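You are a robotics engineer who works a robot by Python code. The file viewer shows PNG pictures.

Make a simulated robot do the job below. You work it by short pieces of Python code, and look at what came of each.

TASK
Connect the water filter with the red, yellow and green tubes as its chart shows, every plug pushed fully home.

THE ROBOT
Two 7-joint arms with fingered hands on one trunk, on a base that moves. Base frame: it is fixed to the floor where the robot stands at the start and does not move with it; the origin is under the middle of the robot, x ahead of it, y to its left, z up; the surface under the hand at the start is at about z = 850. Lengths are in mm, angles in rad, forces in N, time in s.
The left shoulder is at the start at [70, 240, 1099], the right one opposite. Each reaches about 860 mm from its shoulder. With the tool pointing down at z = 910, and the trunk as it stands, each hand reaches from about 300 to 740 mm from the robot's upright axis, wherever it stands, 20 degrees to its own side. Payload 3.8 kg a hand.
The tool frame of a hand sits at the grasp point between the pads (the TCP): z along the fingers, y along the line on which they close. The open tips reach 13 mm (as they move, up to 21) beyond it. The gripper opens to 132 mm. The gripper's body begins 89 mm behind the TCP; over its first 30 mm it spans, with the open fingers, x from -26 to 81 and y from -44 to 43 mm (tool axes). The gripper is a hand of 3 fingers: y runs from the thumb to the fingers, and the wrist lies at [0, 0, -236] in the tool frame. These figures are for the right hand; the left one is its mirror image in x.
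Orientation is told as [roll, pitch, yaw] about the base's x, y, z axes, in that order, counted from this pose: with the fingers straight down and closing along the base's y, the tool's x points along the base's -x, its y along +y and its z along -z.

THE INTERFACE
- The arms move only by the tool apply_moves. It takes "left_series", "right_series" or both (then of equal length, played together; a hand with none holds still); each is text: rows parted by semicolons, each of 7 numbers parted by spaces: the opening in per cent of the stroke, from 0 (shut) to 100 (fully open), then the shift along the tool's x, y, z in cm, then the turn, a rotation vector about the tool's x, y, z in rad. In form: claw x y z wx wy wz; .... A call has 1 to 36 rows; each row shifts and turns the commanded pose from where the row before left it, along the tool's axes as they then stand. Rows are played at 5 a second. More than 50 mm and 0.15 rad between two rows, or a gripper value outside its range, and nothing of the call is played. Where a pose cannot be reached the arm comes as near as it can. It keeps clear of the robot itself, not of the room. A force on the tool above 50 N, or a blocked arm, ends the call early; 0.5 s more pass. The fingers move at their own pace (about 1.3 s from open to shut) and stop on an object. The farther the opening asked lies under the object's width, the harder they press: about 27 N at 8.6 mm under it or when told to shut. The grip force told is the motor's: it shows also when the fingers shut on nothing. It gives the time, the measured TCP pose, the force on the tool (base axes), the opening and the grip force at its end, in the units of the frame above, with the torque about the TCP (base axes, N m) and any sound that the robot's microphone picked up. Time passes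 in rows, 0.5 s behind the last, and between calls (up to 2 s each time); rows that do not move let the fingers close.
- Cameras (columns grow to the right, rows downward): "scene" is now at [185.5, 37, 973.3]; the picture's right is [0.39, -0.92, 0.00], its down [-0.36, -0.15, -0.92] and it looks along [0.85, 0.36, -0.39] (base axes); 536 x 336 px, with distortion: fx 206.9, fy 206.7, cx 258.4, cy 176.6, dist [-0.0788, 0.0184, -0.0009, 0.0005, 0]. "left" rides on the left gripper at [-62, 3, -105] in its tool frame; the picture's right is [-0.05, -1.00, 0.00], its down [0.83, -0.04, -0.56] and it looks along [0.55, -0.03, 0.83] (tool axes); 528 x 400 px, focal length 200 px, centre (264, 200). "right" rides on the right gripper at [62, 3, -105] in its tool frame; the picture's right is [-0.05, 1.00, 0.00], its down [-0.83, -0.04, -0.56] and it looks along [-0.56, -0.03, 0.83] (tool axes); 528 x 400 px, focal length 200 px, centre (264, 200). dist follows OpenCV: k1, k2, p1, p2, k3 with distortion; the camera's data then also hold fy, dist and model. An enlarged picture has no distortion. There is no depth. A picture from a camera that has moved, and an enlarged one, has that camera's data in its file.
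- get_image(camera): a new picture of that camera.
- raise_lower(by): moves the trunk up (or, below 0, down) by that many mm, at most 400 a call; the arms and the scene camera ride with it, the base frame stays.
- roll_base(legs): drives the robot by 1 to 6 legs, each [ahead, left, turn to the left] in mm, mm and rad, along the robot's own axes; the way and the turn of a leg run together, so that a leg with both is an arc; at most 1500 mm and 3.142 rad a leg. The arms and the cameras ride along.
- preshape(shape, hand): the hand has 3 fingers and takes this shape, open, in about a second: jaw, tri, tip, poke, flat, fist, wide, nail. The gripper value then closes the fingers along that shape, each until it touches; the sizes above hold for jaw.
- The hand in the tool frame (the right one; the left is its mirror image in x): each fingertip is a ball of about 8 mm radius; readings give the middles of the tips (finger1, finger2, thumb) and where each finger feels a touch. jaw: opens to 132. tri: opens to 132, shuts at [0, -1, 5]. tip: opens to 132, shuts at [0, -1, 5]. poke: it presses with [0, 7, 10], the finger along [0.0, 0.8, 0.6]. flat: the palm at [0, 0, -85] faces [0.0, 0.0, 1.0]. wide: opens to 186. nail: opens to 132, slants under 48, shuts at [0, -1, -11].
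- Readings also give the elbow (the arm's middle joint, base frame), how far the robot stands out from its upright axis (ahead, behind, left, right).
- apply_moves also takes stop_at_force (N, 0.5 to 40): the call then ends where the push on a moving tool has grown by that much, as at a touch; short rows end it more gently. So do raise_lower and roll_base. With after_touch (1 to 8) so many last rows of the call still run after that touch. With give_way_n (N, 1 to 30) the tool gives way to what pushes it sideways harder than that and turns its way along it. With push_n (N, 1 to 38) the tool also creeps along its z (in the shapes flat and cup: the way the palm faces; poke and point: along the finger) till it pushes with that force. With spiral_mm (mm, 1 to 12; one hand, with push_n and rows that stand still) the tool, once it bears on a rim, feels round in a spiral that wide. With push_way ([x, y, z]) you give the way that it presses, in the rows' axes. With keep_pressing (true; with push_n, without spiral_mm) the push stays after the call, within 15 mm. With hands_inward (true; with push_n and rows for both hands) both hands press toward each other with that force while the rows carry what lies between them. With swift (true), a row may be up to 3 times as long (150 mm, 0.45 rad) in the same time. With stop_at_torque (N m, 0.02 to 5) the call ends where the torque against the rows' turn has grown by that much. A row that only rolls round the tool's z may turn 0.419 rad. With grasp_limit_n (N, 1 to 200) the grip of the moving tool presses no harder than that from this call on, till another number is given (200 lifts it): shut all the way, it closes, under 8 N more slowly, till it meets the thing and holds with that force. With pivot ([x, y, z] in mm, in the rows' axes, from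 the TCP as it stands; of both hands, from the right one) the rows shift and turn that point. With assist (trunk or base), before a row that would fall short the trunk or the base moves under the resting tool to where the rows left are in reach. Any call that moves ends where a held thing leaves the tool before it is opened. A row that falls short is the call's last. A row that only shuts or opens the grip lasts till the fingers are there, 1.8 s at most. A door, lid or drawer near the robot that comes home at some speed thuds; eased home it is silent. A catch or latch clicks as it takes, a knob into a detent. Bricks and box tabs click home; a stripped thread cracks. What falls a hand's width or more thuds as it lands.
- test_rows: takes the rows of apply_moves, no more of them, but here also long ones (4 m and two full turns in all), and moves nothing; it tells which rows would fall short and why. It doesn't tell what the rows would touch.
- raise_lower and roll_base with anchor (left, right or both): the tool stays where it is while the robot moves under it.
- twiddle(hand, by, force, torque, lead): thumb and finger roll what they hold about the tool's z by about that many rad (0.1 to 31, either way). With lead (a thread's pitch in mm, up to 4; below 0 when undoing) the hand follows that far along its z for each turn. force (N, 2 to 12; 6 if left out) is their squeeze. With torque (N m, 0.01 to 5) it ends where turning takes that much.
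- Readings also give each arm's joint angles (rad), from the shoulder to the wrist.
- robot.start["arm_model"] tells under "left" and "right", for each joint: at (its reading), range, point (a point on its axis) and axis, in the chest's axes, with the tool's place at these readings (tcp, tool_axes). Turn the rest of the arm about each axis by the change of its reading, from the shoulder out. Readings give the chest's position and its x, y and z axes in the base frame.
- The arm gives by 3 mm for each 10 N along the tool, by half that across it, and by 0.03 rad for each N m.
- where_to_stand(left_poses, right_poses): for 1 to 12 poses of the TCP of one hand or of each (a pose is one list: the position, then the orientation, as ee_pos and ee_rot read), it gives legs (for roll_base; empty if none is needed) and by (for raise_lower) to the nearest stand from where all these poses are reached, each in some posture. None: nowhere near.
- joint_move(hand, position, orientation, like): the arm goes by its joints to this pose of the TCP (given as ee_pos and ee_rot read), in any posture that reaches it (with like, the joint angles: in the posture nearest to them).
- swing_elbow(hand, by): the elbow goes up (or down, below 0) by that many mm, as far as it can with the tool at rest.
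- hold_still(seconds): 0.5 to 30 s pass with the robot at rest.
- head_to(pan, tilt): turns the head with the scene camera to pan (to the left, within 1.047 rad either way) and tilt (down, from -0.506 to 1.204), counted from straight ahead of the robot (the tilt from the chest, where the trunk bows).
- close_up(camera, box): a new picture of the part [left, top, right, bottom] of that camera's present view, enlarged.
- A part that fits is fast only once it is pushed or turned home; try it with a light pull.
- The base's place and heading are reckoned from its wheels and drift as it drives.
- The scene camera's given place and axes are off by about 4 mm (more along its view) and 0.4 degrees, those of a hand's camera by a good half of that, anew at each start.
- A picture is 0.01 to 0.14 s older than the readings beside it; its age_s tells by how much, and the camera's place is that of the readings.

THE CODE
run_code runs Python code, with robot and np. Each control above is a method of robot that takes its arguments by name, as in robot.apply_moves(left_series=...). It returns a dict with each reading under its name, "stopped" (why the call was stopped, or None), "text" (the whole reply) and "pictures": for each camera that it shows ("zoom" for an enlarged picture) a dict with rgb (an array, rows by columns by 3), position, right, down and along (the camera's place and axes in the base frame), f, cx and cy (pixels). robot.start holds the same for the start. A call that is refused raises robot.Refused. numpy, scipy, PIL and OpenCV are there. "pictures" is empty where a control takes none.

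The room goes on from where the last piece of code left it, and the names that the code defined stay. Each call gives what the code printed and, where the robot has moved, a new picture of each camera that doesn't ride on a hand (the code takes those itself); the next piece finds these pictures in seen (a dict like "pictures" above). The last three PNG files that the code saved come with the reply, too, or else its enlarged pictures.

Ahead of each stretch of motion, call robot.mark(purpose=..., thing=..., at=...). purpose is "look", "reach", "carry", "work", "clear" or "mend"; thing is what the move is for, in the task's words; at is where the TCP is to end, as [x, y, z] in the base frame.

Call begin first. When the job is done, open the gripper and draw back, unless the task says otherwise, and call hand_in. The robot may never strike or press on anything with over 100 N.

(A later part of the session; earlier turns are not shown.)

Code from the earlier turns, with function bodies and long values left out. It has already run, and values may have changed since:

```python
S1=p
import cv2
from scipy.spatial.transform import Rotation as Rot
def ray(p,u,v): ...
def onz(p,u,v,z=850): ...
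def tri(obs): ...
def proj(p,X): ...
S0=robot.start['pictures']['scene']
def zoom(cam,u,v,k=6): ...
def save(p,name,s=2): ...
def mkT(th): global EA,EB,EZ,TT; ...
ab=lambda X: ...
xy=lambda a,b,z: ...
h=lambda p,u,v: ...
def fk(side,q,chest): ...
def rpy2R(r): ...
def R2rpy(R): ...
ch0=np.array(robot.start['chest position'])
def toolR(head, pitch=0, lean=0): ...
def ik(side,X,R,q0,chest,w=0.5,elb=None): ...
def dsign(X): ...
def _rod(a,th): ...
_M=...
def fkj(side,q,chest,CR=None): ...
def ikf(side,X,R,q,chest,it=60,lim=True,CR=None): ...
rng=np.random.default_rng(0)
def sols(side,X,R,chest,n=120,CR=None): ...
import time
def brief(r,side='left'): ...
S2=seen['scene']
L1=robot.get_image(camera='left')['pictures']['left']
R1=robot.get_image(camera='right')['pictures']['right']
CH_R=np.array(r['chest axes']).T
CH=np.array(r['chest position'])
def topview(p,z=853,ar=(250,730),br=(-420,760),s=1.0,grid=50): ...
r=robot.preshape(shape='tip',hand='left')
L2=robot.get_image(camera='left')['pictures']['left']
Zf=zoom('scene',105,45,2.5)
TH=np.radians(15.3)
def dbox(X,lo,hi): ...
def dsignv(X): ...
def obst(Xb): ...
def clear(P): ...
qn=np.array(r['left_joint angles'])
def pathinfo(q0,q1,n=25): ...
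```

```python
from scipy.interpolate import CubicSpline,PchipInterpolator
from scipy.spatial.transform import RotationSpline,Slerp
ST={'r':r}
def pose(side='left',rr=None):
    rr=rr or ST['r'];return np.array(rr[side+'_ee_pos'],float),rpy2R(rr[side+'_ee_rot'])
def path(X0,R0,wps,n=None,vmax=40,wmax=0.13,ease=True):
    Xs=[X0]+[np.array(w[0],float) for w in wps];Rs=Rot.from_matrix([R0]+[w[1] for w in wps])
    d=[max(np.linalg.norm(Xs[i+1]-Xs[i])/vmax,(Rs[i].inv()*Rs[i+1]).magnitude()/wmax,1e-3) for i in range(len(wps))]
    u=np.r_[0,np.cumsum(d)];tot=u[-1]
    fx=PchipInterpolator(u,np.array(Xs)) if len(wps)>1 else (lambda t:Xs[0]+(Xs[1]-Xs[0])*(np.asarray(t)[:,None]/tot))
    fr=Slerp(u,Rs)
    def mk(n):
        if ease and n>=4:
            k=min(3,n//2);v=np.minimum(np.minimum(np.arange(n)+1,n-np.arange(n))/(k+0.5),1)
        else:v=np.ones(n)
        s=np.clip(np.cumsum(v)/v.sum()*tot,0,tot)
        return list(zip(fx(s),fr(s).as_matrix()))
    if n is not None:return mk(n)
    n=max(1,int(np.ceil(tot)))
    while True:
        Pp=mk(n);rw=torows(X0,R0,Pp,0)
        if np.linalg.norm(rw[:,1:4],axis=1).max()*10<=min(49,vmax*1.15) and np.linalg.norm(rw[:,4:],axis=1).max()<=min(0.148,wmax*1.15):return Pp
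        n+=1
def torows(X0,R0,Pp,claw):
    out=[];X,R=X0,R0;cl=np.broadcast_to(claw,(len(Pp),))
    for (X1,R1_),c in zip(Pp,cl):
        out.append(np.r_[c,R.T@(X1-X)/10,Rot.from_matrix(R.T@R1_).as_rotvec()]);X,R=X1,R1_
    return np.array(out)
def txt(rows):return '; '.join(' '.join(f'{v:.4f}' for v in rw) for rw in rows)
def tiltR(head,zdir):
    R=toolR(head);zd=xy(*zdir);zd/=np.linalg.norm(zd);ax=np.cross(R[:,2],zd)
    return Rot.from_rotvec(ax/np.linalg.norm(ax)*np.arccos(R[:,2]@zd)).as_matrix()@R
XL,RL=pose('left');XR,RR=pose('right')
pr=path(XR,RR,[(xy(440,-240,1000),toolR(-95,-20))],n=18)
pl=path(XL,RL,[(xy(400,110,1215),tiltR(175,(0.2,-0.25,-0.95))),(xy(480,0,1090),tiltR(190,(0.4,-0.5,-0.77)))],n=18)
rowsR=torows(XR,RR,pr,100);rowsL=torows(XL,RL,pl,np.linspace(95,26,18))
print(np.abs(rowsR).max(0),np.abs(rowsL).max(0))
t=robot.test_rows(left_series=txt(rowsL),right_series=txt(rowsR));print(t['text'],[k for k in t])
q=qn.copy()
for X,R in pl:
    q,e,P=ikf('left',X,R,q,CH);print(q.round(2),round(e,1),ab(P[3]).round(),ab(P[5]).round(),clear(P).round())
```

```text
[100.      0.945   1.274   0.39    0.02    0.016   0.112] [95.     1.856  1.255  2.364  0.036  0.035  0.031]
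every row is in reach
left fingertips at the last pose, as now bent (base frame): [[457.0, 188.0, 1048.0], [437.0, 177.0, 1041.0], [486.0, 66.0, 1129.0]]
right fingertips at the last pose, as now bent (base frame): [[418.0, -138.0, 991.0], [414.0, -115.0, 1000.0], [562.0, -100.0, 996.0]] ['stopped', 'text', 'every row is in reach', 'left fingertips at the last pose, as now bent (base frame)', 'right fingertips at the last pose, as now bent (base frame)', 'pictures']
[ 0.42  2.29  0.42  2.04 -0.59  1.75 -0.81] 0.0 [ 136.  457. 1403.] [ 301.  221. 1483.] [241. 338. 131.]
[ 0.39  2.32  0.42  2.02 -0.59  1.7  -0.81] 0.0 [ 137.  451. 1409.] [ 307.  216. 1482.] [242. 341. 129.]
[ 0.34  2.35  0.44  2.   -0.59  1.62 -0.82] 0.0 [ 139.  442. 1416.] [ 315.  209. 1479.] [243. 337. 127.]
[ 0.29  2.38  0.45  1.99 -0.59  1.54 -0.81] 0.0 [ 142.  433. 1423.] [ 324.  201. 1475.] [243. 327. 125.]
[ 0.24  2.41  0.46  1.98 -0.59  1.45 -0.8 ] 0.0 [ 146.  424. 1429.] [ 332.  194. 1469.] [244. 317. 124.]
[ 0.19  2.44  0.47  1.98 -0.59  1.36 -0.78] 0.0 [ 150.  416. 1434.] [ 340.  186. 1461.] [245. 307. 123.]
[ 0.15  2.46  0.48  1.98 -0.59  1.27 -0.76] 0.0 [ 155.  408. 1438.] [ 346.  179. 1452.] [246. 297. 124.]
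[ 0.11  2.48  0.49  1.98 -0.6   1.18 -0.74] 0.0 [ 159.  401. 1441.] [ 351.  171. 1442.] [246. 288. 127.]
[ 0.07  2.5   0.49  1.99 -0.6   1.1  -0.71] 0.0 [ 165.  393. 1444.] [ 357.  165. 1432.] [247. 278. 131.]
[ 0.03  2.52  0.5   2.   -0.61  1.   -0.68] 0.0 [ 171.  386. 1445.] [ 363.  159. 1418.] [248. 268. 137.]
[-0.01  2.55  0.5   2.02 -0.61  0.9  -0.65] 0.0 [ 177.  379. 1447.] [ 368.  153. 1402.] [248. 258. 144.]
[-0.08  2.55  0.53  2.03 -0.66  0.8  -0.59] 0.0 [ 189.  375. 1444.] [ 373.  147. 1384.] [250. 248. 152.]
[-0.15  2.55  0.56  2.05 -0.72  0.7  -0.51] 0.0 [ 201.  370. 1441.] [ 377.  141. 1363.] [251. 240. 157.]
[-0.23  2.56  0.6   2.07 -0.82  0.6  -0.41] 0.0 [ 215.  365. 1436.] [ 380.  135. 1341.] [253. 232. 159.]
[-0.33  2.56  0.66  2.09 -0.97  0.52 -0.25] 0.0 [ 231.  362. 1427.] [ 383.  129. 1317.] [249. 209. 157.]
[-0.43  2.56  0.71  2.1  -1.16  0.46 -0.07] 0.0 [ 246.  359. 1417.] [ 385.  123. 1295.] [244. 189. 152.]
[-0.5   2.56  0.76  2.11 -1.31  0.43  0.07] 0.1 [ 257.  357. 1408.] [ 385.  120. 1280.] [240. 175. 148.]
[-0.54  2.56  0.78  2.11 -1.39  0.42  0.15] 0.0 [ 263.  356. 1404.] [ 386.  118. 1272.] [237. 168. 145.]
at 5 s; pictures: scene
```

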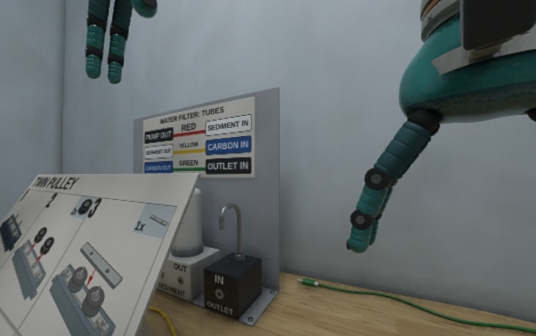

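```python
def obst(Xb):
    X=np.atleast_2d(Xb)@TT.T
    return np.stack([dsignv(X),dbox(X,[608,180,850],[616,730,1312])],1)
def clear(P):
    t=np.linspace(0,1,16)[:,None]
    return np.array([obst(P[i]+t*(P[j]-P[i])).min() for i,j in ((1,3),(3,5),(5,7))])
def manifold(side,X,R,chest,CR,nseed=30):
    lo,hi=_M[side]['rg'].T;out=[]
    for k in range(nseed):
        q,e,P=ikf(side,X,R,rng.uniform(lo,hi),chest,30,CR=CR)
        if e>0.5:continue
        if any(np.abs(q-o[0]).max()<0.25 for o in out):continue
        for sg in (1,-1):
            qq=q.copy();pn=None
            for it in range(60):
                P,Rt,J=fkj(side,qq,chest,CR);n=np.linalg.svd(J)[2][-1]
                if pn is None:n=n*sg*np.sign(n[0]+1e-9)
                elif n@pn<0:n=-n
                pn=n;out.append((qq,P,np.minimum(qq-lo,hi-qq).min(),clear(P)))
                qq,e,P=ikf(side,X,R,qq+0.2*n,chest,4,lim=False,CR=CR)
                if e>1 or (qq<lo).any() or (qq>hi).any():break
    return out
def fam(q):return ('F1' if q[1]>1.87 else ('F2' if q[2]<0 else 'F3'))+('+' if q[5]>0 else '-')
T=dict(yelR=(408,72,863,-90),sedout=(464,352,897,0),yelL=(412,512,863,90),carbin=(464,548,897,0),redL=(488,62,863,90),pump=(464,652,897,0),redR=(430,245,863,-90),greenL=(672,100,863,90),outlet=(464,250,897,0))
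def survey(phi,db=0,chest=CH,CR=CH_R,names=T):
    Rz=Rot.from_euler('z',phi,degrees=True).as_matrix();ch=Rz@chest+db*EB;C=Rz@CR
    for name in names:
        a,b,z_,hd=T[name];M=manifold('left',xy(a,b,z_),toolR(hd),ch,C);G={}
        for s in M:
            if s[2]<0.08:continue
            k=fam(s[0]);sc=s[3][:2].min()
            if k not in G or sc>G[k][0]:G[k]=(sc,s)
        print(name)
        for k in sorted(G):
            if G[k][0]>40 and k in('F1-','F2-','F3+','F3-'):print('    ',k,round(G[k][0]),G[k][1][0].round(2),ab(G[k][1][1][3]).round())
t0=time.time();survey(0);print(time.time()-t0)
print('=== turned -18');survey(-18)
```

```text
yelR
     F2- 92 [ 2.18  0.79 -2.47  2.07  1.81 -0.53 -1.59] [ 376.  228. 1353.]
sedout
     F1- 120 [-0.69  2.47  0.09  1.83  2.34 -0.64 -1.22] [ 275.  398. 1360.]
     F2- 102 [ 2.07  1.7  -2.43  1.92  1.76 -0.95 -0.91] [ 253.  480. 1302.]
     F3+ 135 [2.06 0.29 2.41 1.92 1.4  0.98 0.22] [ 381.  114. 1295.]
yelL
     F1- 66 [-0.67  2.34 -0.32  1.68  2.71 -0.54 -0.33] [ 249.  444. 1341.]
     F3+ 91 [1.71 0.59 2.25 1.74 1.55 1.17 1.46] [ 413.  236. 1214.]
     F3- 91 [ 1.77  0.63  2.3   1.74 -1.65 -1.1  -1.68] [ 411.  244. 1233.]
carbin
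     F1- 107 [-0.8   2.28 -0.1   1.37  2.68 -0.8  -1.93] [ 251.  455. 1322.]
     F2- 73 [ 0.11  1.86 -0.49  1.44  1.96 -1.11 -1.56] [ 192.  523. 1254.]
     F3+ 136 [1.93 0.87 2.42 1.45 1.06 0.97 0.2 ] [ 389.  305. 1291.]
     F3- 46 [-0.15  1.64  0.04  1.42  1.68 -1.35 -1.5 ] [ 172.  539. 1196.]
redL
     F2- 148 [ 2.13  0.73 -2.48  1.75  2.2  -0.6   1.1 ] [ 384.  212. 1336.]
pump
     F2- 89 [ 1.58  1.75 -2.34  0.99  2.43 -1.05 -2.1 ] [ 240.  500. 1261.]
     F3+ 104 [1.62 1.07 2.4  0.99 1.13 1.21 0.25] [ 368.  385. 1226.]
     F3- 104 [ 1.62  1.07  2.4   0.99 -2.02 -1.21 -2.89] [ 367.  385. 1227.]
redR
     F1- 84 [-1.05  2.43  0.66  1.99  1.79 -0.75 -2.12] [ 298.  407. 1314.]
     F2- 86 [ 1.98  1.45 -2.38  2.11  1.59 -0.8  -2.  ] [ 314.  428. 1306.]
     F3+ 76 [ 2.02 -0.14  2.44  2.11  1.69  1.1  -1.28] [ 326.    0. 1236.]
     F3- 76 [ 2.03 -0.14  2.44  2.11 -1.45 -1.1   1.86] [ 326.    0. 1237.]
greenL
     F2- 56 [ 1.78  0.57 -2.44  0.7   2.66 -1.08  0.37] [ 412.  187. 1218.]
     F3- 76 [ 1.78  0.13  2.45  0.7  -2.04 -1.22 -0.13] [ 386.   90. 1188.]
outlet
     F1- 119 [-0.95  2.44  0.63  1.88  1.97 -0.82 -0.72] [ 294.  401. 1328.]
     F2- 122 [ 2.11  1.43 -2.43  2.    1.78 -0.85 -0.61] [ 311.  421. 1325.]
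     F3+ 119 [ 2.13 -0.01  2.47  2.    1.49  1.03  0.4 ] [ 336.   25. 1283.]
5.395467281341553
=== turned -18
yelR
     F2- 98 [ 2.04  1.33 -2.42  2.34  1.38 -0.76 -1.27] [ 440.  274. 1318.]
sedout
     F1- 136 [-0.24  2.47 -0.77  2.08  2.7  -0.37 -1.6 ] [ 331.  335. 1401.]
     F3+ 144 [2.3  0.96 2.4  2.08 1.15 0.53 0.1 ] [ 422.  193. 1383.]
     F3- 143 [ 2.41  1.05  2.43  2.07 -2.2  -0.41 -2.89] [ 407.  226. 1399.]
yelL
     F1- 89 [-0.88  2.45 -0.89  1.81 -2.18 -0.61 -1.57] [ 388.  327. 1333.]
     F3+ 93 [1.96 1.27 2.31 1.79 1.25 0.78 1.33] [ 437.  296. 1304.]
     F3- 93 [ 1.6   1.04  2.28  1.81 -1.59 -1.14 -1.89] [ 470.  246. 1223.]
carbin
     F1- 139 [-0.9   2.42 -0.9   1.55 -2.39 -0.79 -2.88] [ 387.  335. 1328.]
     F3+ 143 [2.07 1.35 2.27 1.53 0.93 0.84 0.08] [ 421.  318. 1320.]
     F3- 141 [ 2.27  1.44  2.24  1.53 -2.45 -0.73 -2.92] [ 397.  342. 1340.]
redL
     F2- 143 [ 2.04  1.29 -2.43  2.06  1.68 -0.73  1.5 ] [ 444.  261. 1319.]
     F3+ 165 [ 2.07 -0.2   2.48  2.05  1.65  1.08  2.32] [ 289. -110. 1241.]
     F3- 164 [ 2.01 -0.27  2.39  2.06 -1.45 -1.18 -0.82] [ 279. -117. 1217.]
pump
     F1- 107 [ 1.25  2.08 -2.4   1.07  2.74 -0.95 -2.35] [ 288.  463. 1285.]
     F3+ 125 [2.16 1.77 2.44 1.01 0.33 0.94 0.42] [ 350.  422. 1287.]
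     F3- 126 [ 2.12  1.76  2.46  1.02 -2.78 -0.94 -2.74] [ 353.  420. 1286.]
redR
     F1- 101 [-0.45  2.43 -0.33  2.28  1.8  -0.33 -2.04] [ 358.  324. 1379.]
     F3+ 107 [ 2.    0.35  2.47  2.32  1.77  0.94 -1.63] [ 415.    7. 1280.]
     F3- 106 [ 1.97  0.3   2.43  2.32 -1.36 -1.    1.53] [ 411.   -3. 1265.]
greenL
     F3+ 96 [1.71 0.16 2.12 1.27 1.54 1.31 2.62] [ 408.  -18. 1175.]
     F3- 96 [ 1.76  0.2   2.22  1.27 -1.69 -1.24 -0.52] [ 412.  -14. 1193.]
outlet
     F1- 137 [-0.32  2.48 -0.4   2.19  2.22 -0.42 -0.88] [ 343.  319. 1398.]
     F3+ 143 [2.17 0.49 2.46 2.22 1.49 0.78 0.12] [ 410.   44. 1344.]
     F3- 101 [-1.02  1.75  0.76  2.15  1.59 -1.13 -0.53] [ 302.  467. 1260.]
at 5 s; pictures: none, as the robot has not moved
```

```python
def ikj3(X,R,q,chest,CR,j3):
    q=np.array(q,float);q[2]=j3
    for k in range(80):
        P,Rt,J=fkj('left',q,chest,CR);e=np.concatenate([X-P[7],300*cv2.Rodrigues(R@Rt.T)[0].ravel()]);n=np.linalg.norm(e)
        if n<0.1:break
        if n>100:e*=100/n
        J[:,2]=0;q=q+J.T@np.linalg.solve(J@J.T+100*np.eye(6),e)
    return q,n,P
CH0_R=np.array(robot.start['chest axes']).T
lo,hi=_M['left']['rg'].T
for lab,(c,C) in dict(top=(CH,CH_R),mid=((CH+ch0)/2,Rot.from_euler('y',0.27).as_matrix())).items():
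 for phi in (0,-10,-20,-30):
  Rz=Rot.from_euler('z',phi,degrees=True).as_matrix()
  for j3 in (-2.4,-1.9,-1.3):
    s=''
    for name,(a,b,z_,hd) in T.items():
        q,e,P=ikj3(xy(a,b,z_),toolR(hd),[1.8,1.5,j3,1.8,1.9,-0.9,-1+hd/60],Rz@c,Rz@C,j3)
        m=np.minimum(q-lo,hi-q)
        s+=f' {name}:{clear(P)[:2].min():3.0f}'+('X' if e>1 else (f'!{m.argmin()+1}' if m.min()<0.08 else '  '))
    print(lab,phi,j3,s)
Zt=zoom('left',360,170,2.5);save(Zt,'a')
```

```text
top 0 -2.4  yelR: 91   sedout:101   yelL: 38   carbin: 85   redL:147   pump: 90   redR: 87   greenL: 55   outlet:121  
top 0 -1.9  yelR: 85   sedout: 91   yelL: 41   carbin: 82   redL:122   pump: 83   redR: 74   greenL: 46   outlet:106  
top 0 -1.3  yelR: 45   sedout: 80   yelL: 43   carbin: 79   redL: 47   pump: 76   redR: 53   greenL: 42   outlet: 81  
top -10 -2.4  yelR: 96   sedout: 85   yelL: 26   carbin: 67   redL:152   pump: 95   redR: 84   greenL: 44   outlet:115  
top -10 -1.9  yelR: 91   sedout: 95   yelL: 52   carbin: 94   redL:117   pump: 98   redR: 79   greenL: 31   outlet:109  
top -10 -1.3  yelR: 63   sedout:102   yelL: 64   carbin:106   redL: 64   pump: 99   redR: 74   greenL: 24   outlet:103  
top -20 -2.4  yelR: 99   sedout:  6X yelL:  0X carbin:  0X redL:138   pump: 57   redR: 74   greenL: 33   outlet: 91  
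top -20 -1.9  yelR: 96   sedout:103   yelL: 70   carbin:115   redL:113   pump:119!5 redR: 84   greenL: 22   outlet:112  
top -20 -1.3  yelR: 81   sedout:124   yelL: 83!5 carbin:132!5 redL: 80   pump:122!5 redR: 90   greenL: 16   outlet:122  
top -30 -2.4  yelR: 99!4 sedout:  5X yelL: 59X carbin: 99X redL:124   pump: 67!2 redR: 46!2 greenL: 25   outlet: 38X
top -30 -1.9  yelR: 98!4 sedout:120!2 yelL: 87!5 carbin:138!5 redL:110   pump:110!5 redR: 92   greenL: 17   outlet:118  
top -30 -1.3  yelR: 96!4 sedout:140!5 yelL: 92!5 carbin:133!5 redL: 95   pump:116!5 redR:102   greenL: 14   outlet:136  
mid 0 -2.4  yelR: 90   sedout: 74   yelL:  9   carbin: 52   redL:140   pump: 72   redR: 76   greenL: 46   outlet:107  
mid 0 -1.9  yelR: 87   sedout: 74   yelL: 32   carbin: 68   redL: 95   pump: 73   redR: 64   greenL: 33   outlet: 92  
mid 0 -1.3  yelR: 31   sedout: 74   yelL: 44   carbin: 77   redL: 31   pump: 74   redR: 50   greenL: 23   outlet: 75  
mid -10 -2.4  yelR: 94   sedout: 16   yelL:  0X carbin: 24X redL:120   pump: 40X redR: 58   greenL: 35   outlet: 79  
mid -10 -1.9  yelR: 88   sedout: 73   yelL: 44   carbin: 79   redL: 86   pump: 90   redR: 65   greenL: 23   outlet: 89  
mid -10 -1.3  yelR: 44   sedout: 97   yelL: 69   carbin:110   redL: 42   pump:103!5 redR: 70   greenL: 16   outlet: 95  
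mid -20 -2.4  yelR: 96!4 sedout:  1X yelL:  2X carbin:  2X redL: 99   pump: 92X redR:  4!2 greenL: 24   outlet:  3!2
mid -20 -1.9  yelR: 79!4 sedout: 76!2 yelL: 70   carbin:111   redL: 79   pump:106!5 redR: 66!4 greenL: 17   outlet: 84  
mid -20 -1.3  yelR: 58!4 sedout:124!2 yelL: 89!5 carbin:119!5 redL: 56   pump: 99!5 redR: 86!4 greenL: 11   outlet:115  
mid -30 -2.4  yelR: 77!4 sedout: 16X yelL: 62X carbin: 90X redL: 79   pump: 68!2 redR:  8X greenL: 17   outlet:  2X
mid -30 -1.9  yelR: 74!4 sedout:103!2 yelL: 91!5 carbin: 98!5 redL: 74   pump: 66!5 redR: 76!2 greenL: 15   outlet: 86!2
mid -30 -1.3  yelR: 72!4 sedout:113!5 yelL: 85!5 carbin: 83!5 redL: 68   pump: 75!5 redR:101!2 greenL: 14   outlet:116!2
at 5 s; pictures: a.png
```

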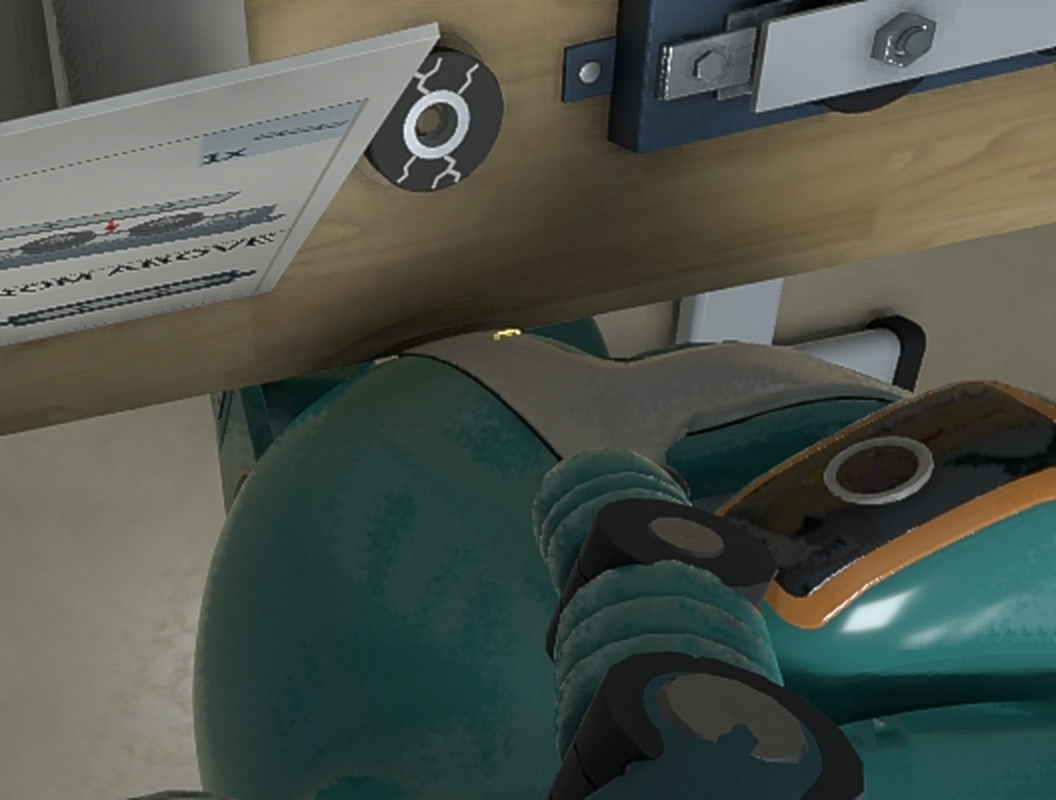

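```python
def upd(rr,side='left',show=True):
    global CH,CH_R
    ST['r']=rr;CH=np.array(rr['chest position']);CH_R=np.array(rr['chest axes']).T
    if show:
        brief(rr,side);P=fkj('left',np.array(rr['left_joint angles']),CH)[0];print('    clear',clear(P).round())
    return rr
robot.mark(purpose="reach", thing="right plug of the yellow tube", at=xy(408,76,863).round().tolist())
r=upd(robot.apply_moves(left_series=txt(rowsL),right_series=txt(rowsR)));brief(r,'right')
L3=robot.get_image(camera='left')['pictures']['left'];save(L3,'a')
R3=robot.get_image(camera='right')['pictures']['right'];save(R3,'b')
```

```text
t 8.9 stop None | pos [ 481.     0.4 1090.9] rot [-0.631, -0.315, 0.542] F [ 0.5  0.4 -0.3] T [0.02, 0.01, 0.03] w 33.1 g 0.1
   q [-0.634, 2.527, 0.89, 2.101, -1.454, 0.483, 0.171] elb [ 269.  366. 1389.] chest [-14.4, 0.0, 1182.1] tips [[-12.1, 23.4, 4.9], [12.3, 23.3, 5.4], [0.2, -24.2, 2.9]]
    ["left joints allow a turn about the tool's z of: [3.142, -2.793]", "right joints allow a turn about the tool's z of: [5.411, -0.524]"]
    clear [231. 169. 147.]
t 8.9 stop None | pos [ 439.9 -240.1 1000.6] rot [0.001, -0.351, 1.748] F [ 0.2 -0.1 -1.3] T [0.0, 0.01, -0.04] w 132.0 g 0.1
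   q [1.353, 0.901, -0.902, 1.573, 1.716, -1.552, -2.384] elb [ 180. -474. 1163.] chest [-14.4, 0.0, 1182.1] tips [[11.3, 73.7, 4.9], [-12.1, 74.2, 4.8], [0.8, -74.5, 4.1]]
    ["left joints allow a turn about the tool's z of: [3.142, -2.793]", "right joints allow a turn about the tool's z of: [5.411, -0.524]"]
at 9 s; pictures: scene, a.png, b.png
```

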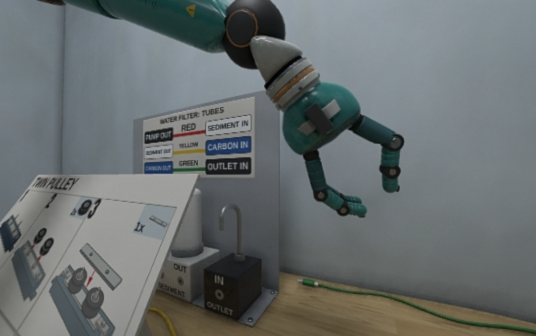

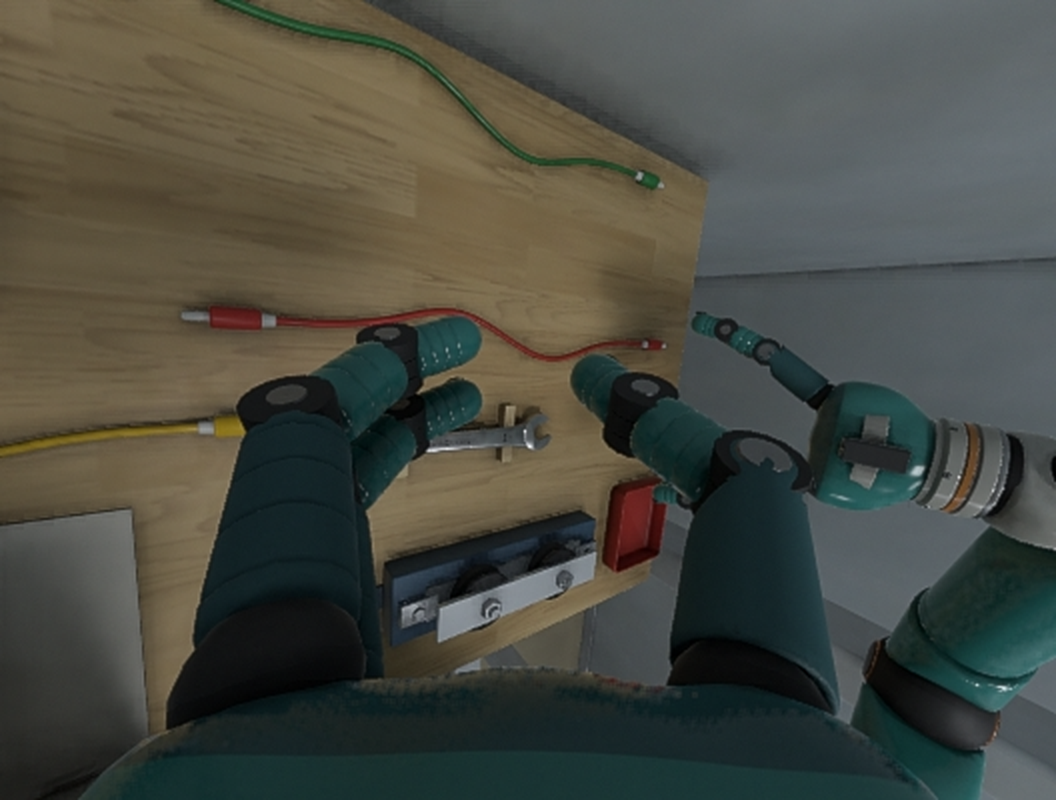

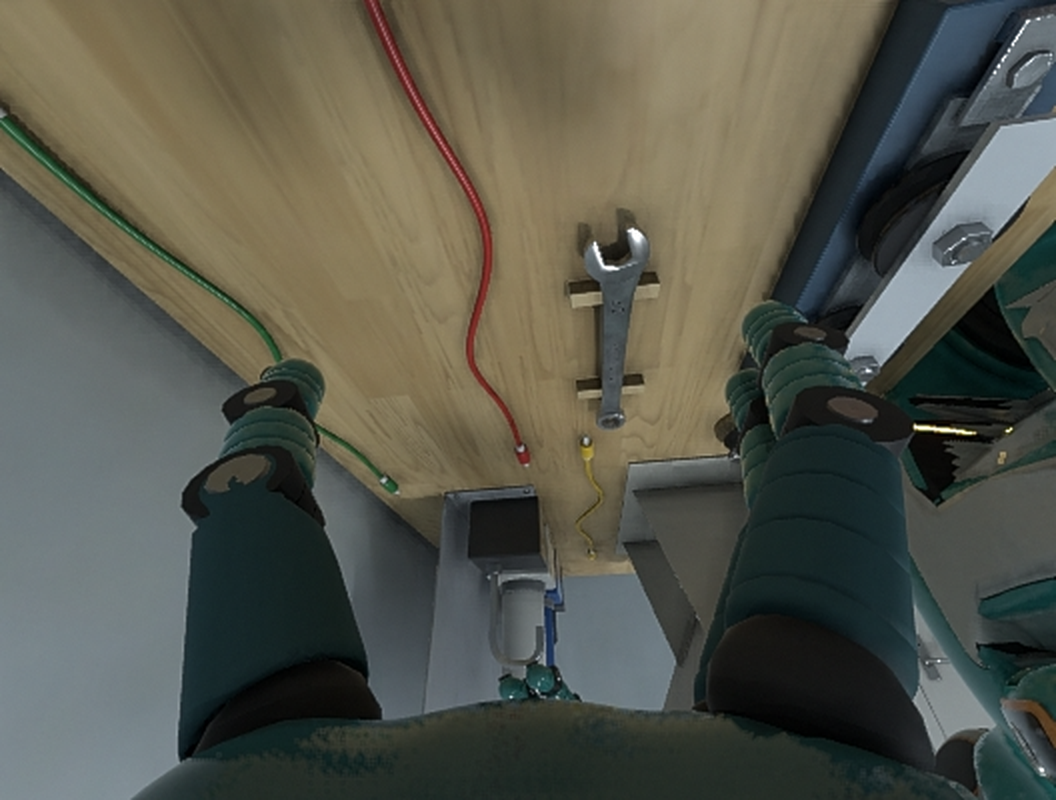

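```python
S3=seen['scene']
Zr=zoom('left',114,159,6);save(Zr,'a');print({k:v for k,v in Zr.items() if k!='rgb'})
Zs=zoom('scene',320,140,2.2);save(Zs,'b');print({k:v for k,v in Zs.items() if k!='rgb'})
Zq=zoom('right',278,268,5);save(Zq,'c')
qn=np.array(r['left_joint angles'])
for tgt in [(408,76,950,-90),(415,60,1000,-90)]:
    M=[s for s in manifold('left',xy(*tgt[:3]),toolR(tgt[3]),CH,CH_R,60) if s[0][5]<0 and s[0][4]>0]
    M.sort(key=lambda s:s[0][0]);print(tgt)
    for s in M:
        if s[3][:2].min()<85:continue
        pi=pathinfo(qn,s[0])
        print('   ',s[0].round(2),round(s[2],2),ab(s[1][3]).round(),s[3].round(),(round(pi[0]),round(pi[1]),pi[2].round()),(pi[3]@TT.T)[[6,12,18]].round().tolist())
```

```text
{'position': array([ 458.2,  197.3, 1187.2]), 'right': array([ 0.304, -0.758,  0.577]), 'down': array([-0.953, -0.234,  0.195]), 'along': array([-0.013, -0.609, -0.793]), 'f': 1202.8, 'cx': 1164.0, 'cy': 446.0, 'age_s': 0.037}
{'position': array([ 175.2,   62.3, 1113.4]), 'right': array([ 0.682, -0.731, -0.   ]), 'down': array([-0.001, -0.001, -1.   ]), 'along': array([ 0.731,  0.682, -0.001]), 'f': 420.0, 'cx': 131.3, 'cy': 245.6, 'age_s': 0.037}
(408, 76, 950, -90)
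    [ 1.52  1.17 -1.33  2.14  1.61 -1.43 -1.58] 0.37 [ 375.  371. 1227.] [104. 112. 105.] (314, 0, array([82., 82.,  0.])) [[546.0, 79.0, 1245.0], [634.0, 215.0, 1260.0], [618.0, 156.0, 1062.0]]
    [ 1.63  1.18 -1.47  2.14  1.64 -1.35 -1.59] 0.37 [ 374.  366. 1250.] [121. 115. 105.] (303, 0, array([95., 91.,  0.])) [[547.0, 84.0, 1239.0], [631.0, 207.0, 1251.0], [613.0, 140.0, 1059.0]]
    [ 1.63  1.18 -1.47  2.14  1.64 -1.35 -1.59] 0.37 [ 374.  366. 1250.] [121. 115. 105.] (303, 0, array([95., 91.,  0.])) [[547.0, 84.0, 1239.0], [631.0, 207.0, 1251.0], [613.0, 140.0, 1059.0]]
    [ 1.74  1.19 -1.61  2.14  1.68 -1.26 -1.59] 0.37 [ 372.  360. 1273.] [138. 117. 105.] (292, 0, array([105.,  97.,   0.])) [[547.0, 89.0, 1234.0], [629.0, 200.0, 1241.0], [607.0, 122.0, 1056.0]]
    [ 1.86  1.18 -1.75  2.14  1.71 -1.18 -1.6 ] 0.37 [ 369.  352. 1295.] [154. 119. 105.] (280, 0, array([112., 102.,   0.])) [[547.0, 95.0, 1229.0], [627.0, 192.0, 1231.0], [599.0, 102.0, 1052.0]]
    [ 1.97  1.16 -1.89  2.14  1.75 -1.1  -1.62] 0.37 [ 366.  342. 1317.] [168. 121. 105.] (268, 0, array([117., 104.,   0.])) [[547.0, 100.0, 1224.0], [623.0, 183.0, 1219.0], [590.0, 81.0, 1046.0]]
    [ 2.07  1.13 -2.02  2.14  1.8  -1.01 -1.64] 0.38 [ 362.  329. 1338.] [182. 123. 105.] (256, 0, array([120., 104.,   2.])) [[547.0, 106.0, 1218.0], [619.0, 172.0, 1207.0], [577.0, 58.0, 1040.0]]
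    [ 2.17  1.08 -2.15  2.13  1.85 -0.92 -1.67] 0.38 [ 356.  315. 1359.] [194. 124. 105.] (242, -1, array([121., 103.,  13.])) [[546.0, 112.0, 1213.0], [614.0, 159.0, 1195.0], [562.0, 33.0, 1033.0]]
    [ 2.26  1.03 -2.27  2.13  1.91 -0.83 -1.71] 0.29 [ 350.  297. 1379.] [205. 125. 105.] (229, -4, array([120., 100.,  25.])) [[545.0, 117.0, 1206.0], [608.0, 144.0, 1182.0], [543.0, 7.0, 1025.0]]
    [ 2.34  0.97 -2.38  2.13  1.99 -0.74 -1.76] 0.18 [ 342.  278. 1397.] [214. 125. 105.] (215, -7, array([117.,  97.,  37.])) [[544.0, 122.0, 1200.0], [599.0, 127.0, 1169.0], [521.0, -18.0, 1017.0]]
    [ 2.41  0.9  -2.48  2.12  2.09 -0.66 -1.82] 0.08 [ 334.  257. 1413.] [222. 125. 105.] (203, -11, array([112.,  93.,  47.])) [[542.0, 125.0, 1194.0], [590.0, 108.0, 1157.0], [497.0, -42.0, 1008.0]]
    [ 2.46  0.83 -2.57  2.12  2.19 -0.58 -1.91] 0.0 [ 326.  237. 1425.] [228. 125. 105.] (192, -17, array([108.,  88.,  57.])) [[540.0, 127.0, 1188.0], [581.0, 91.0, 1146.0], [473.0, -62.0, 999.0]]
(415, 60, 1000, -90)
    [ 1.44  1.09 -1.05  2.08  1.65 -1.66 -1.58] 0.34 [ 384.  356. 1206.] [ 86. 109. 120.] (366, 0, array([65., 65.,  0.])) [[550.0, 73.0, 1283.0], [642.0, 242.0, 1311.0], [634.0, 178.0, 1100.0]]
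    [ 1.54  1.13 -1.18  2.08  1.69 -1.57 -1.59] 0.43 [ 381.  357. 1232.] [106. 130. 120.] (354, 0, array([82., 82.,  0.])) [[550.0, 75.0, 1276.0], [641.0, 232.0, 1303.0], [632.0, 163.0, 1100.0]]
    [ 1.65  1.15 -1.32  2.08  1.73 -1.49 -1.6 ] 0.43 [ 378.  356. 1256.] [125. 150. 120.] (342, 0, array([95., 95.,  0.])) [[550.0, 79.0, 1269.0], [640.0, 223.0, 1294.0], [628.0, 148.0, 1099.0]]
    [ 1.76  1.17 -1.46  2.08  1.77 -1.41 -1.61] 0.43 [ 374.  353. 1279.] [142. 155. 120.] (331, 0, array([107., 107.,   0.])) [[550.0, 83.0, 1263.0], [639.0, 215.0, 1285.0], [624.0, 132.0, 1097.0]]
    [ 1.87  1.17 -1.6   2.09  1.81 -1.32 -1.63] 0.43 [ 369.  348. 1302.] [158. 158. 120.] (320, 0, array([116., 114.,   0.])) [[550.0, 88.0, 1258.0], [637.0, 208.0, 1275.0], [618.0, 115.0, 1094.0]]
    [ 1.98  1.16 -1.74  2.08  1.85 -1.24 -1.65] 0.43 [ 363.  341. 1324.] [173. 161. 120.] (308, 0, array([122., 118.,   0.])) [[551.0, 94.0, 1252.0], [635.0, 200.0, 1264.0], [611.0, 96.0, 1089.0]]
    [ 2.08  1.15 -1.87  2.08  1.9  -1.16 -1.68] 0.43 [ 357.  332. 1345.] [186. 164. 120.] (296, 0, array([127., 121.,   0.])) [[551.0, 99.0, 1247.0], [633.0, 191.0, 1253.0], [602.0, 76.0, 1084.0]]
    [ 2.08  1.15 -1.87  2.08  1.9  -1.16 -1.68] 0.43 [ 357.  332. 1345.] [186. 164. 120.] (296, 0, array([127., 121.,   0.])) [[551.0, 99.0, 1247.0], [633.0, 191.0, 1253.0], [602.0, 76.0, 1084.0]]
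    [ 2.19  1.12 -2.01  2.08  1.95 -1.08 -1.71] 0.43 [ 350.  322. 1366.] [199. 166. 120.] (284, -2, array([129., 121.,   0.])) [[551.0, 105.0, 1242.0], [631.0, 180.0, 1240.0], [591.0, 54.0, 1077.0]]
    [ 2.28  1.08 -2.13  2.08  2.01 -1.   -1.76] 0.43 [ 341.  308. 1386.] [210. 167. 120.] (270, -4, array([130., 119.,   4.])) [[551.0, 110.0, 1236.0], [627.0, 167.0, 1227.0], [576.0, 30.0, 1069.0]]
    [ 2.37  1.03 -2.25  2.07  2.08 -0.92 -1.81] 0.31 [ 332.  293. 1405.] [220. 168. 120.] (257, -7, array([129., 117.,  11.])) [[551.0, 115.0, 1230.0], [622.0, 152.0, 1214.0], [559.0, 5.0, 1060.0]]
    [ 2.45  0.97 -2.36  2.07  2.17 -0.84 -1.87] 0.2 [ 323.  275. 1422.] [228. 169. 120.] (243, -11, array([126., 113.,  22.])) [[550.0, 120.0, 1224.0], [616.0, 135.0, 1200.0], [540.0, -18.0, 1050.0]]
    [ 2.52  0.9  -2.46  2.07  2.27 -0.77 -1.95] 0.1 [ 313.  257. 1437.] [235. 169. 120.] (231, -18, array([122., 109.,  32.])) [[549.0, 123.0, 1218.0], [609.0, 118.0, 1187.0], [518.0, -40.0, 1039.0]]
    [ 2.57  0.84 -2.55  2.06  2.38 -0.7  -2.04] 0.02 [ 302.  237. 1449.] [241. 169. 120.] (220, -24, array([117., 104.,  40.])) [[548.0, 126.0, 1212.0], [602.0, 100.0, 1175.0], [496.0, -60.0, 1027.0]]
at 9 s; pictures: a.png, b.png, c.png
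```

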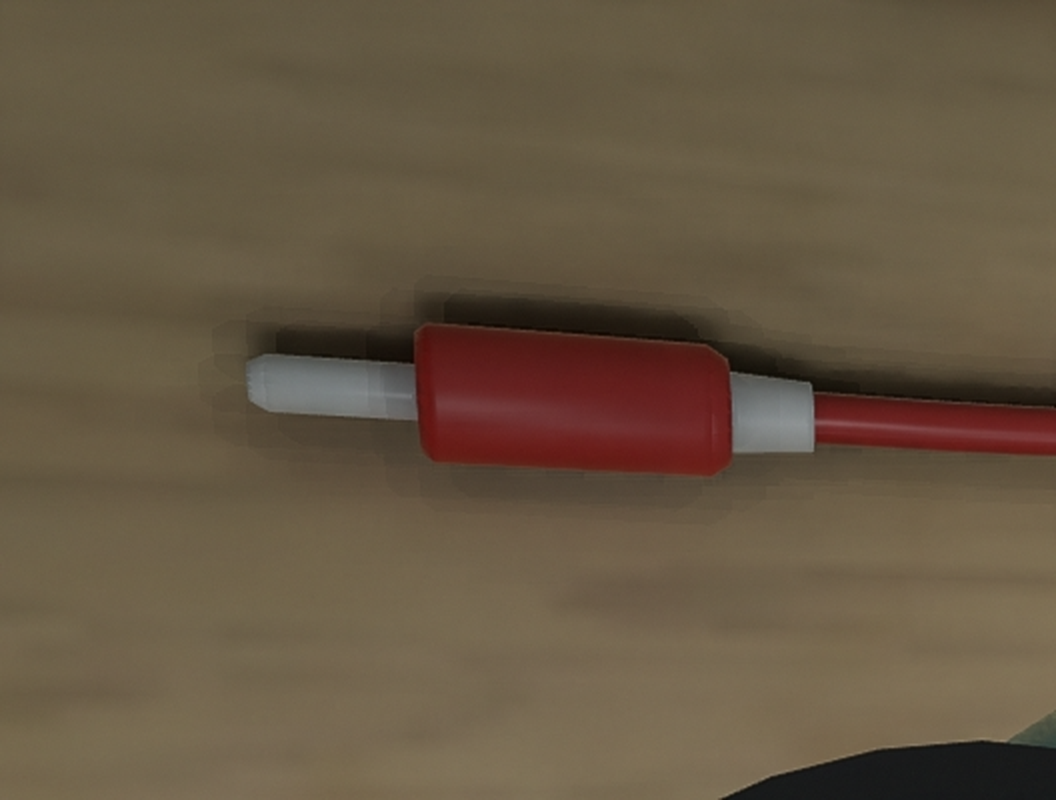

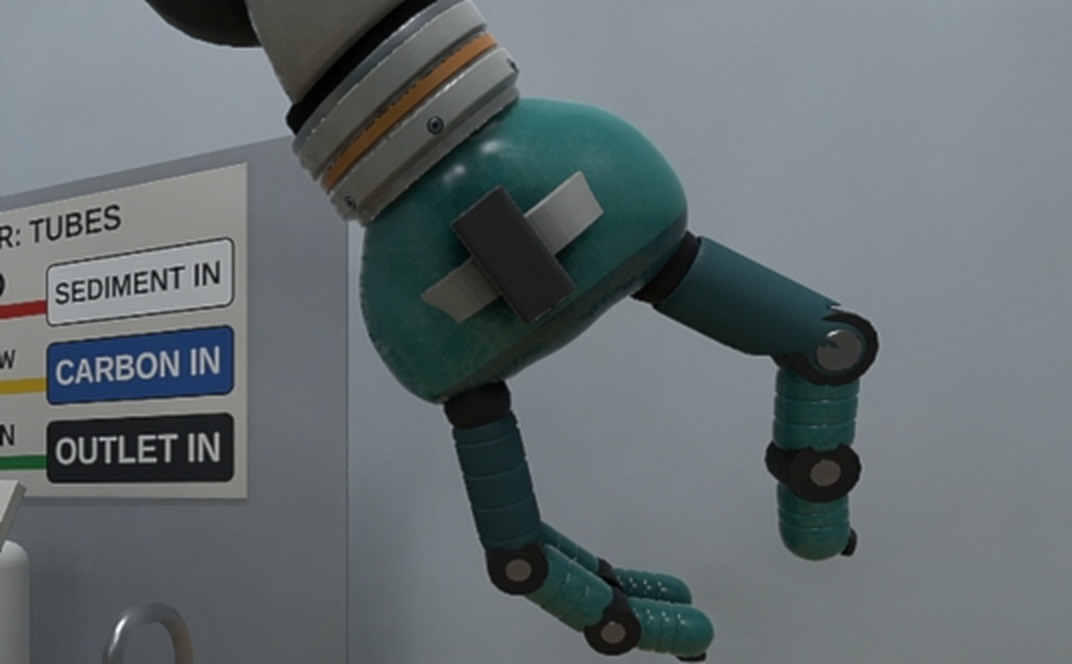

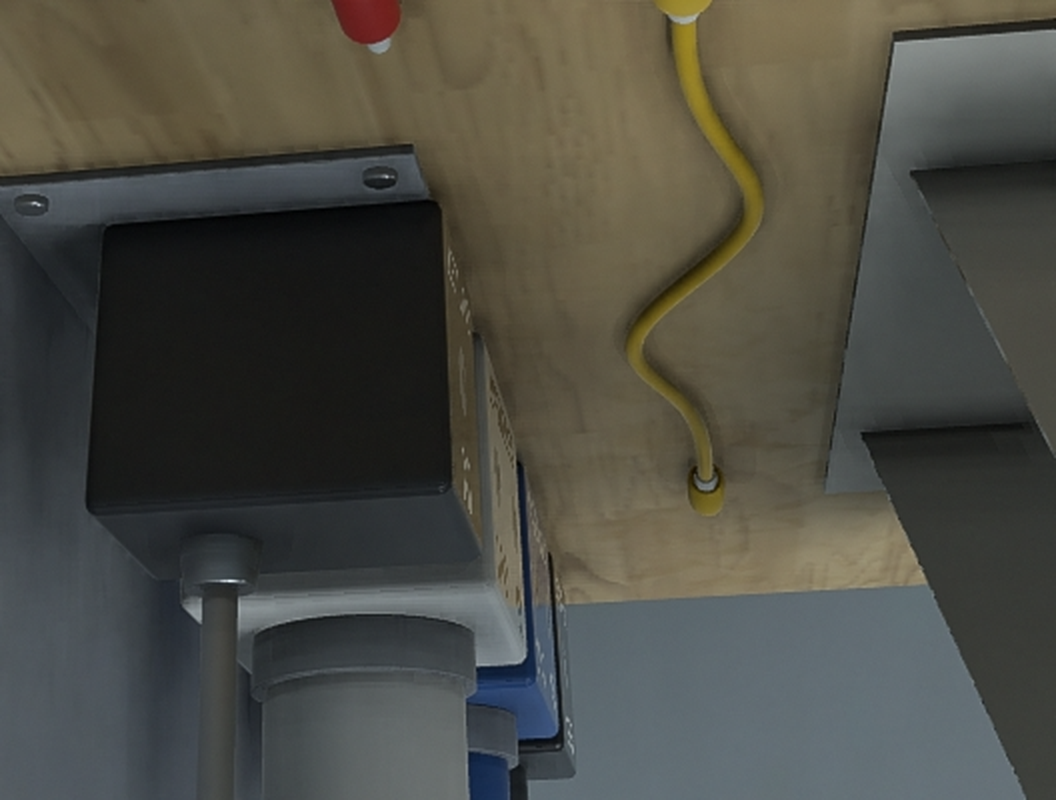

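```python
for n,(u,v) in dict(tip=(247,383),tipc=(267,383),front=(419,391),frontc=(432,392),backc=(714,409),back=(731,411),collar=(815,417),e1=(570,333),e2=(570,466),s1=(340,358),s2=(340,415),c1=(740,374),c2=(740,451),c3=(810,382),c4=(810,451),t1=(900,398),t2=(900,447)).items():
    print(n,ab(onz(*h(Zr,u,v),857.5)).round(2))
from scipy.optimize import minimize
PR=fkj('right',np.array(r['right_joint angles']),CH)[0]
Rpts=np.array([PR[5]+t*(PR[7]-PR[5]) for t in np.linspace(0,1,6)]+[PR[7]+75*rpy2R(r['right_ee_rot'])[:,1]*s for s in(1,-1)])
def seginfo(q0,q1,n=10):
    Ps=[fkj('left',q0+(q1-q0)*t,CH)[0] for t in np.linspace(0,1,n)]
    Tp=np.array([P[7] for P in Ps]);A,B=Tp[0],Tp[-1]
    t=np.clip((Tp-A)@(B-A)/((B-A)@(B-A)),0,1);dev=np.linalg.norm(Tp-(A+t[:,None]*(B-A)),axis=1).max()
    cl=np.array([clear(P) for P in Ps]).min(0)
    dr=np.linalg.norm(Tp[:,None]-Rpts[None],axis=2).min()
    return dict(dev=dev,sink=min(A[2],B[2])-Tp[:,2].min(),cl=cl,dr=dr,L=np.linalg.norm(np.diff(Tp,axis=0),axis=1).sum(),Tp=Tp,amax=(Tp@EA).max(),zmin=Tp[:,2].min())
qf,e,P=ikj3(xy(415,70,975),toolR(-90),[2.3,1,-2.3,2.1,1.9,-0.8,-1.7],CH,CH_R,-2.3);print(qf,e)
def cost(qm):
    c=0
    for a_,b_ in((qn,qm),(qm,qf)):
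        s=seginfo(a_,b_,8)
        c+=s['L']+60*np.abs(a_-b_).max()+10*(max(0,s['dev']-150)+max(0,s['sink']-20)+np.maximum(0,np.array([100,100,110])-s['cl']).sum()+max(0,170-s['dr'])+max(0,s['amax']-600))
    return c+3000*(np.maximum(0,lo+0.1-qm).sum()+np.maximum(0,qm-hi+0.1).sum())
best=None
for k in range(3):
    s=minimize(cost,(qn+qf)/2+rng.normal(0,0.2,7)*(k>0),method='Powell',options=dict(maxfev=900,xtol=0.02,ftol=0.002))
    print(s.fun,s.x.round(2))
    if best is None or s.fun<best.fun:best=s
qm=best.x
for a_,b_ in((qn,qm),(qm,qf)):
    s=seginfo(a_,b_,12);print({k:np.round(v) for k,v in s.items() if k!='Tp'});print((s['Tp']@TT.T).round().T)
```

```text
tip [482.64  97.39 857.5 ]
tipc [482.8   95.81 857.5 ]
front [483.14  83.5  857.5 ]
frontc [483.14  82.42 857.5 ]
backc [483.61  57.49 857.5 ]
back [483.53  55.89 857.5 ]
collar [483.57  47.86 857.5 ]
e1 [490.59  70.37 857.5 ]
e2 [476.25  70.75 857.5 ]
s1 [485.93  89.87 857.5 ]
s2 [480.05  90.1  857.5 ]
c1 [487.72  54.97 857.5 ]
c2 [479.13  55.12 857.5 ]
c3 [487.48  48.29 857.5 ]
c4 [479.67  48.4  857.5 ]
t1 [486.5   39.41 857.5 ]
t2 [480.85  39.46 857.5 ]
[ 2.341  1.018 -2.3    2.095  2.027 -0.853 -1.788] 0.00912583730317083
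705.6213114363492 [ 1.64  1.94 -1.59  2.38  1.03  0.   -0.87]
711.0456131175101 [ 1.74  1.87 -1.68  2.38  1.04 -0.06 -2.01]
695.0276808494756 [ 1.2   1.9  -1.1   2.39  0.55 -0.04 -0.52]
{'dev': np.float64(45.0), 'sink': np.float64(0.0), 'cl': array([207., 112., 112.]), 'dr': np.float64(258.0), 'L': np.float64(199.0), 'amax': np.float64(493.0), 'zmin': np.float64(1090.0)}
[[ 482.  484.  485.  486.  486.  488.  489.  492.  493.  493.  491.  483.]
 [  -1.   30.   55.   75.   90.  101.  108.  111.  110.  103.   91.   75.]
 [1090. 1103. 1119. 1135. 1151. 1165. 1176. 1183. 1185. 1181. 1172. 1158.]]
{'dev': np.float64(82.0), 'sink': np.float64(5.0), 'cl': array([157., 108., 110.]), 'dr': np.float64(242.0), 'L': np.float64(289.0), 'amax': np.float64(503.0), 'zmin': np.float64(970.0)}
[[ 483.  496.  503.  503.  498.  488.  475.  460.  445.  433.  423.  415.]
 [  75.   63.   48.   32.   17.    5.   -1.    1.    9.   25.   46.   70.]
 [1158. 1143. 1123. 1099. 1074. 1048. 1023. 1001.  984.  973.  970.  975.]]
at 9 s; pictures: none, as the robot has not moved
```

```python
def simpath(q,Pp,verbose=True,every=2):
    q=np.array(q,float);mc=np.array([999.]*3);mm=9
    for i,(X,R) in enumerate(Pp):
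        q,e,P=ikf('left',X,R,q,CH);c=clear(P);mc=np.minimum(mc,c);mm=min(mm,np.minimum(q-lo,hi-q).min())
        if verbose and (i%every==0 or i==len(Pp)-1):print('  ',ab(X).round(),q.round(2),round(e,1),ab(P[3]).round(),c.round())
    return q,mc,mm
Xpre,Rpre=xy(410,80,930),toolR(-90)
def cost(qm):
    s=seginfo(qn,qm,8);X=s['Tp'][-1]
    c=s['L']+np.linalg.norm(X-Xpre)+50*np.abs(qn-qm).max()+70*np.abs(qm-qf).max()
    c+=10*(max(0,s['dev']-140)+max(0,s['sink']-20)+np.maximum(0,np.array([100,100,115])-s['cl']).sum()+max(0,170-s['dr'])+max(0,s['amax']-560))
    return c+3000*(np.maximum(0,lo+0.15-qm).sum()+np.maximum(0,qm-hi+0.15).sum()+max(0,qm[1]-1.55)+max(0,qm[5]+0.4)+max(0,1.4-qm[4])+max(0,qm[2]+2.0))
best=None
for k in range(3):
    s=minimize(cost,np.array([2.0,1.4,-2.15,2.3,1.7,-0.45,-1.4])+rng.normal(0,0.1,7)*(k>0),method='Powell',options=dict(maxfev=1200,xtol=0.01,ftol=0.001))
    print(s.fun,s.x.round(2))
    if best is None or s.fun<best.fun:best=s
qm=best.x
s=seginfo(qn,qm,12);print({k:np.round(v) for k,v in s.items() if k!='Tp'});print((s['Tp']@TT.T).round().T)
Pm,Rm,_=fkj('left',qm,CH);print(TT@Rm)
print(simpath(qm,path(Pm[7],Rm,[(Xpre,Rpre)])))
```

```text
1203.724552486686 [ 2.41  1.09 -2.23  2.34  1.42 -0.4  -2.14]
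1198.668935354123 [ 2.28  1.12 -2.08  2.36  1.4  -0.4  -1.35]
1190.1812664495474 [ 2.34  1.11 -2.13  2.36  1.4  -0.4  -2.41]
{'dev': np.float64(168.0), 'sink': np.float64(0.0), 'cl': array([140., 118., 115.]), 'dr': np.float64(155.0), 'L': np.float64(555.0), 'amax': np.float64(519.0), 'zmin': np.float64(1030.0)}
[[ 482.  497.  505.  511.  516.  519.  516.  499.  466.  422.  383.  365.]
 [  -1.   48.   82.  101.  104.   87.   50.   -3.  -58.  -95.  -97.  -59.]
 [1090. 1130. 1167. 1197. 1216. 1223. 1217. 1199. 1169. 1125. 1073. 1030.]]
[[-0.973 -0.191  0.127]
 [-0.23   0.804 -0.548]
 [ 0.003 -0.562 -0.827]]
   [ 366.  -55. 1027.] [ 2.33  1.11 -2.13  2.37  1.39 -0.42 -2.37] 0.0 [ 332.  316. 1395.] [216. 125. 113.]
   [ 373.  -36. 1014.] [ 2.33  1.1  -2.14  2.37  1.39 -0.5  -2.2 ] 0.0 [ 333.  316. 1394.] [215. 120. 105.]
   [381. -10. 994.] [ 2.32  1.09 -2.17  2.36  1.45 -0.59 -2.01] 0.0 [ 336.  312. 1392.] [214. 114.  96.]
   [390.  17. 975.] [ 2.3   1.07 -2.2   2.32  1.54 -0.66 -1.87] 0.0 [ 341.  306. 1388.] [211. 109.  90.]
   [398.  44. 956.] [ 2.27  1.05 -2.23  2.25  1.67 -0.73 -1.77] 0.0 [ 347.  301. 1381.] [206. 107.  91.]
   [406.  69. 938.] [ 2.23  1.03 -2.26  2.17  1.79 -0.78 -1.7 ] 0.0 [ 354.  298. 1371.] [200. 110.  98.]
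   [410.  80. 930.] [ 2.2   1.02 -2.27  2.13  1.85 -0.81 -1.68] 0.1 [ 358.  297. 1366.] [197. 113. 104.]
(array([ 2.204,  1.025, -2.271,  2.125,  1.85 , -0.81 , -1.677]), array([196.625, 107.397,  89.466]), np.float64(0.1400665463744093))
at 9 s; pictures: none, as the robot has not moved
```

```python
Xpre=xy(410,82,940)
qf,e,P=ikj3(Xpre,Rpre,qf,CH,CH_R,-2.25);print(qf.round(2))
def cost(qm,sg2,sg6):
    c=0
    for a_,b_ in((qn,qm),(qm,qf)):
        s=seginfo(a_,b_,8)
        c+=s['L']+60*np.abs(a_-b_).max()+10*(max(0,s['dev']-140)+max(0,s['sink']-10)+np.maximum(0,np.array([100,100,100])-s['cl']).sum()+max(0,190-s['dr'])+max(0,s['amax']-560))
    return c+3000*(np.maximum(0,lo+0.1-qm).sum()+np.maximum(0,qm-hi+0.1).sum()+max(0,0.25-sg2*(qm[1]-1.87))+max(0,0.22-sg6*qm[5]))
res=[]
for sg2,sg6 in((-1,-1),(-1,1),(1,-1)):
    x0=np.array([1.5,1.87+0.3*sg2,-1.45,2.38,0.9,0.25*sg6,-0.9])
    s=minimize(cost,x0,args=(sg2,sg6),method='Powell',options=dict(maxfev=900,xtol=0.01,ftol=0.001));res.append(s)
    print(s.fun,s.x.round(2))
qm=min(res,key=lambda s:s.fun).x
for a_,b_ in((qn,qm),(qm,qf)):
    s=seginfo(a_,b_,12);print({k:np.round(v) for k,v in s.items() if k!='Tp'});print((s['Tp']@TT.T).round().T)
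```

```text
[ 2.21  1.05 -2.25  2.13  1.86 -0.84 -1.69]
853.4549407337457 [ 1.75  1.63 -1.58  2.41  0.55 -0.36 -0.89]
811.9038314984136 [ 1.42  1.62 -1.35  2.3   0.8   0.22 -0.62]
895.8319718249367 [ 1.58  2.12 -1.23  2.41  0.8  -0.22 -2.06]
{'dev': np.float64(131.0), 'sink': np.float64(0.0), 'cl': array([147., 100., 104.]), 'dr': np.float64(258.0), 'L': np.float64(293.0), 'amax': np.float64(493.0), 'zmin': np.float64(1090.0)}
[[ 482.  490.  493.  491.  488.  484.  480.  476.  470.  462.  449.  432.]
 [  -1.   43.   77.  100.  112.  113.  106.   91.   68.   40.    9.  -23.]
 [1090. 1106. 1122. 1136. 1148. 1158. 1166. 1172. 1176. 1177. 1173. 1164.]]
{'dev': np.float64(86.0), 'sink': np.float64(0.0), 'cl': array([143., 100., 100.]), 'dr': np.float64(196.0), 'L': np.float64(322.0), 'amax': np.float64(457.0), 'zmin': np.float64(940.0)}
[[ 432.  445.  453.  457.  457.  454.  448.  441.  433.  425.  418.  410.]
 [ -23.  -34.  -43.  -48.  -50.  -47.  -38.  -23.   -3.   22.   51.   82.]
 [1164. 1143. 1117. 1089. 1060. 1031. 1004.  980.  961.  947.  940.  940.]]
at 9 s; pictures: none, as the robot has not moved
```

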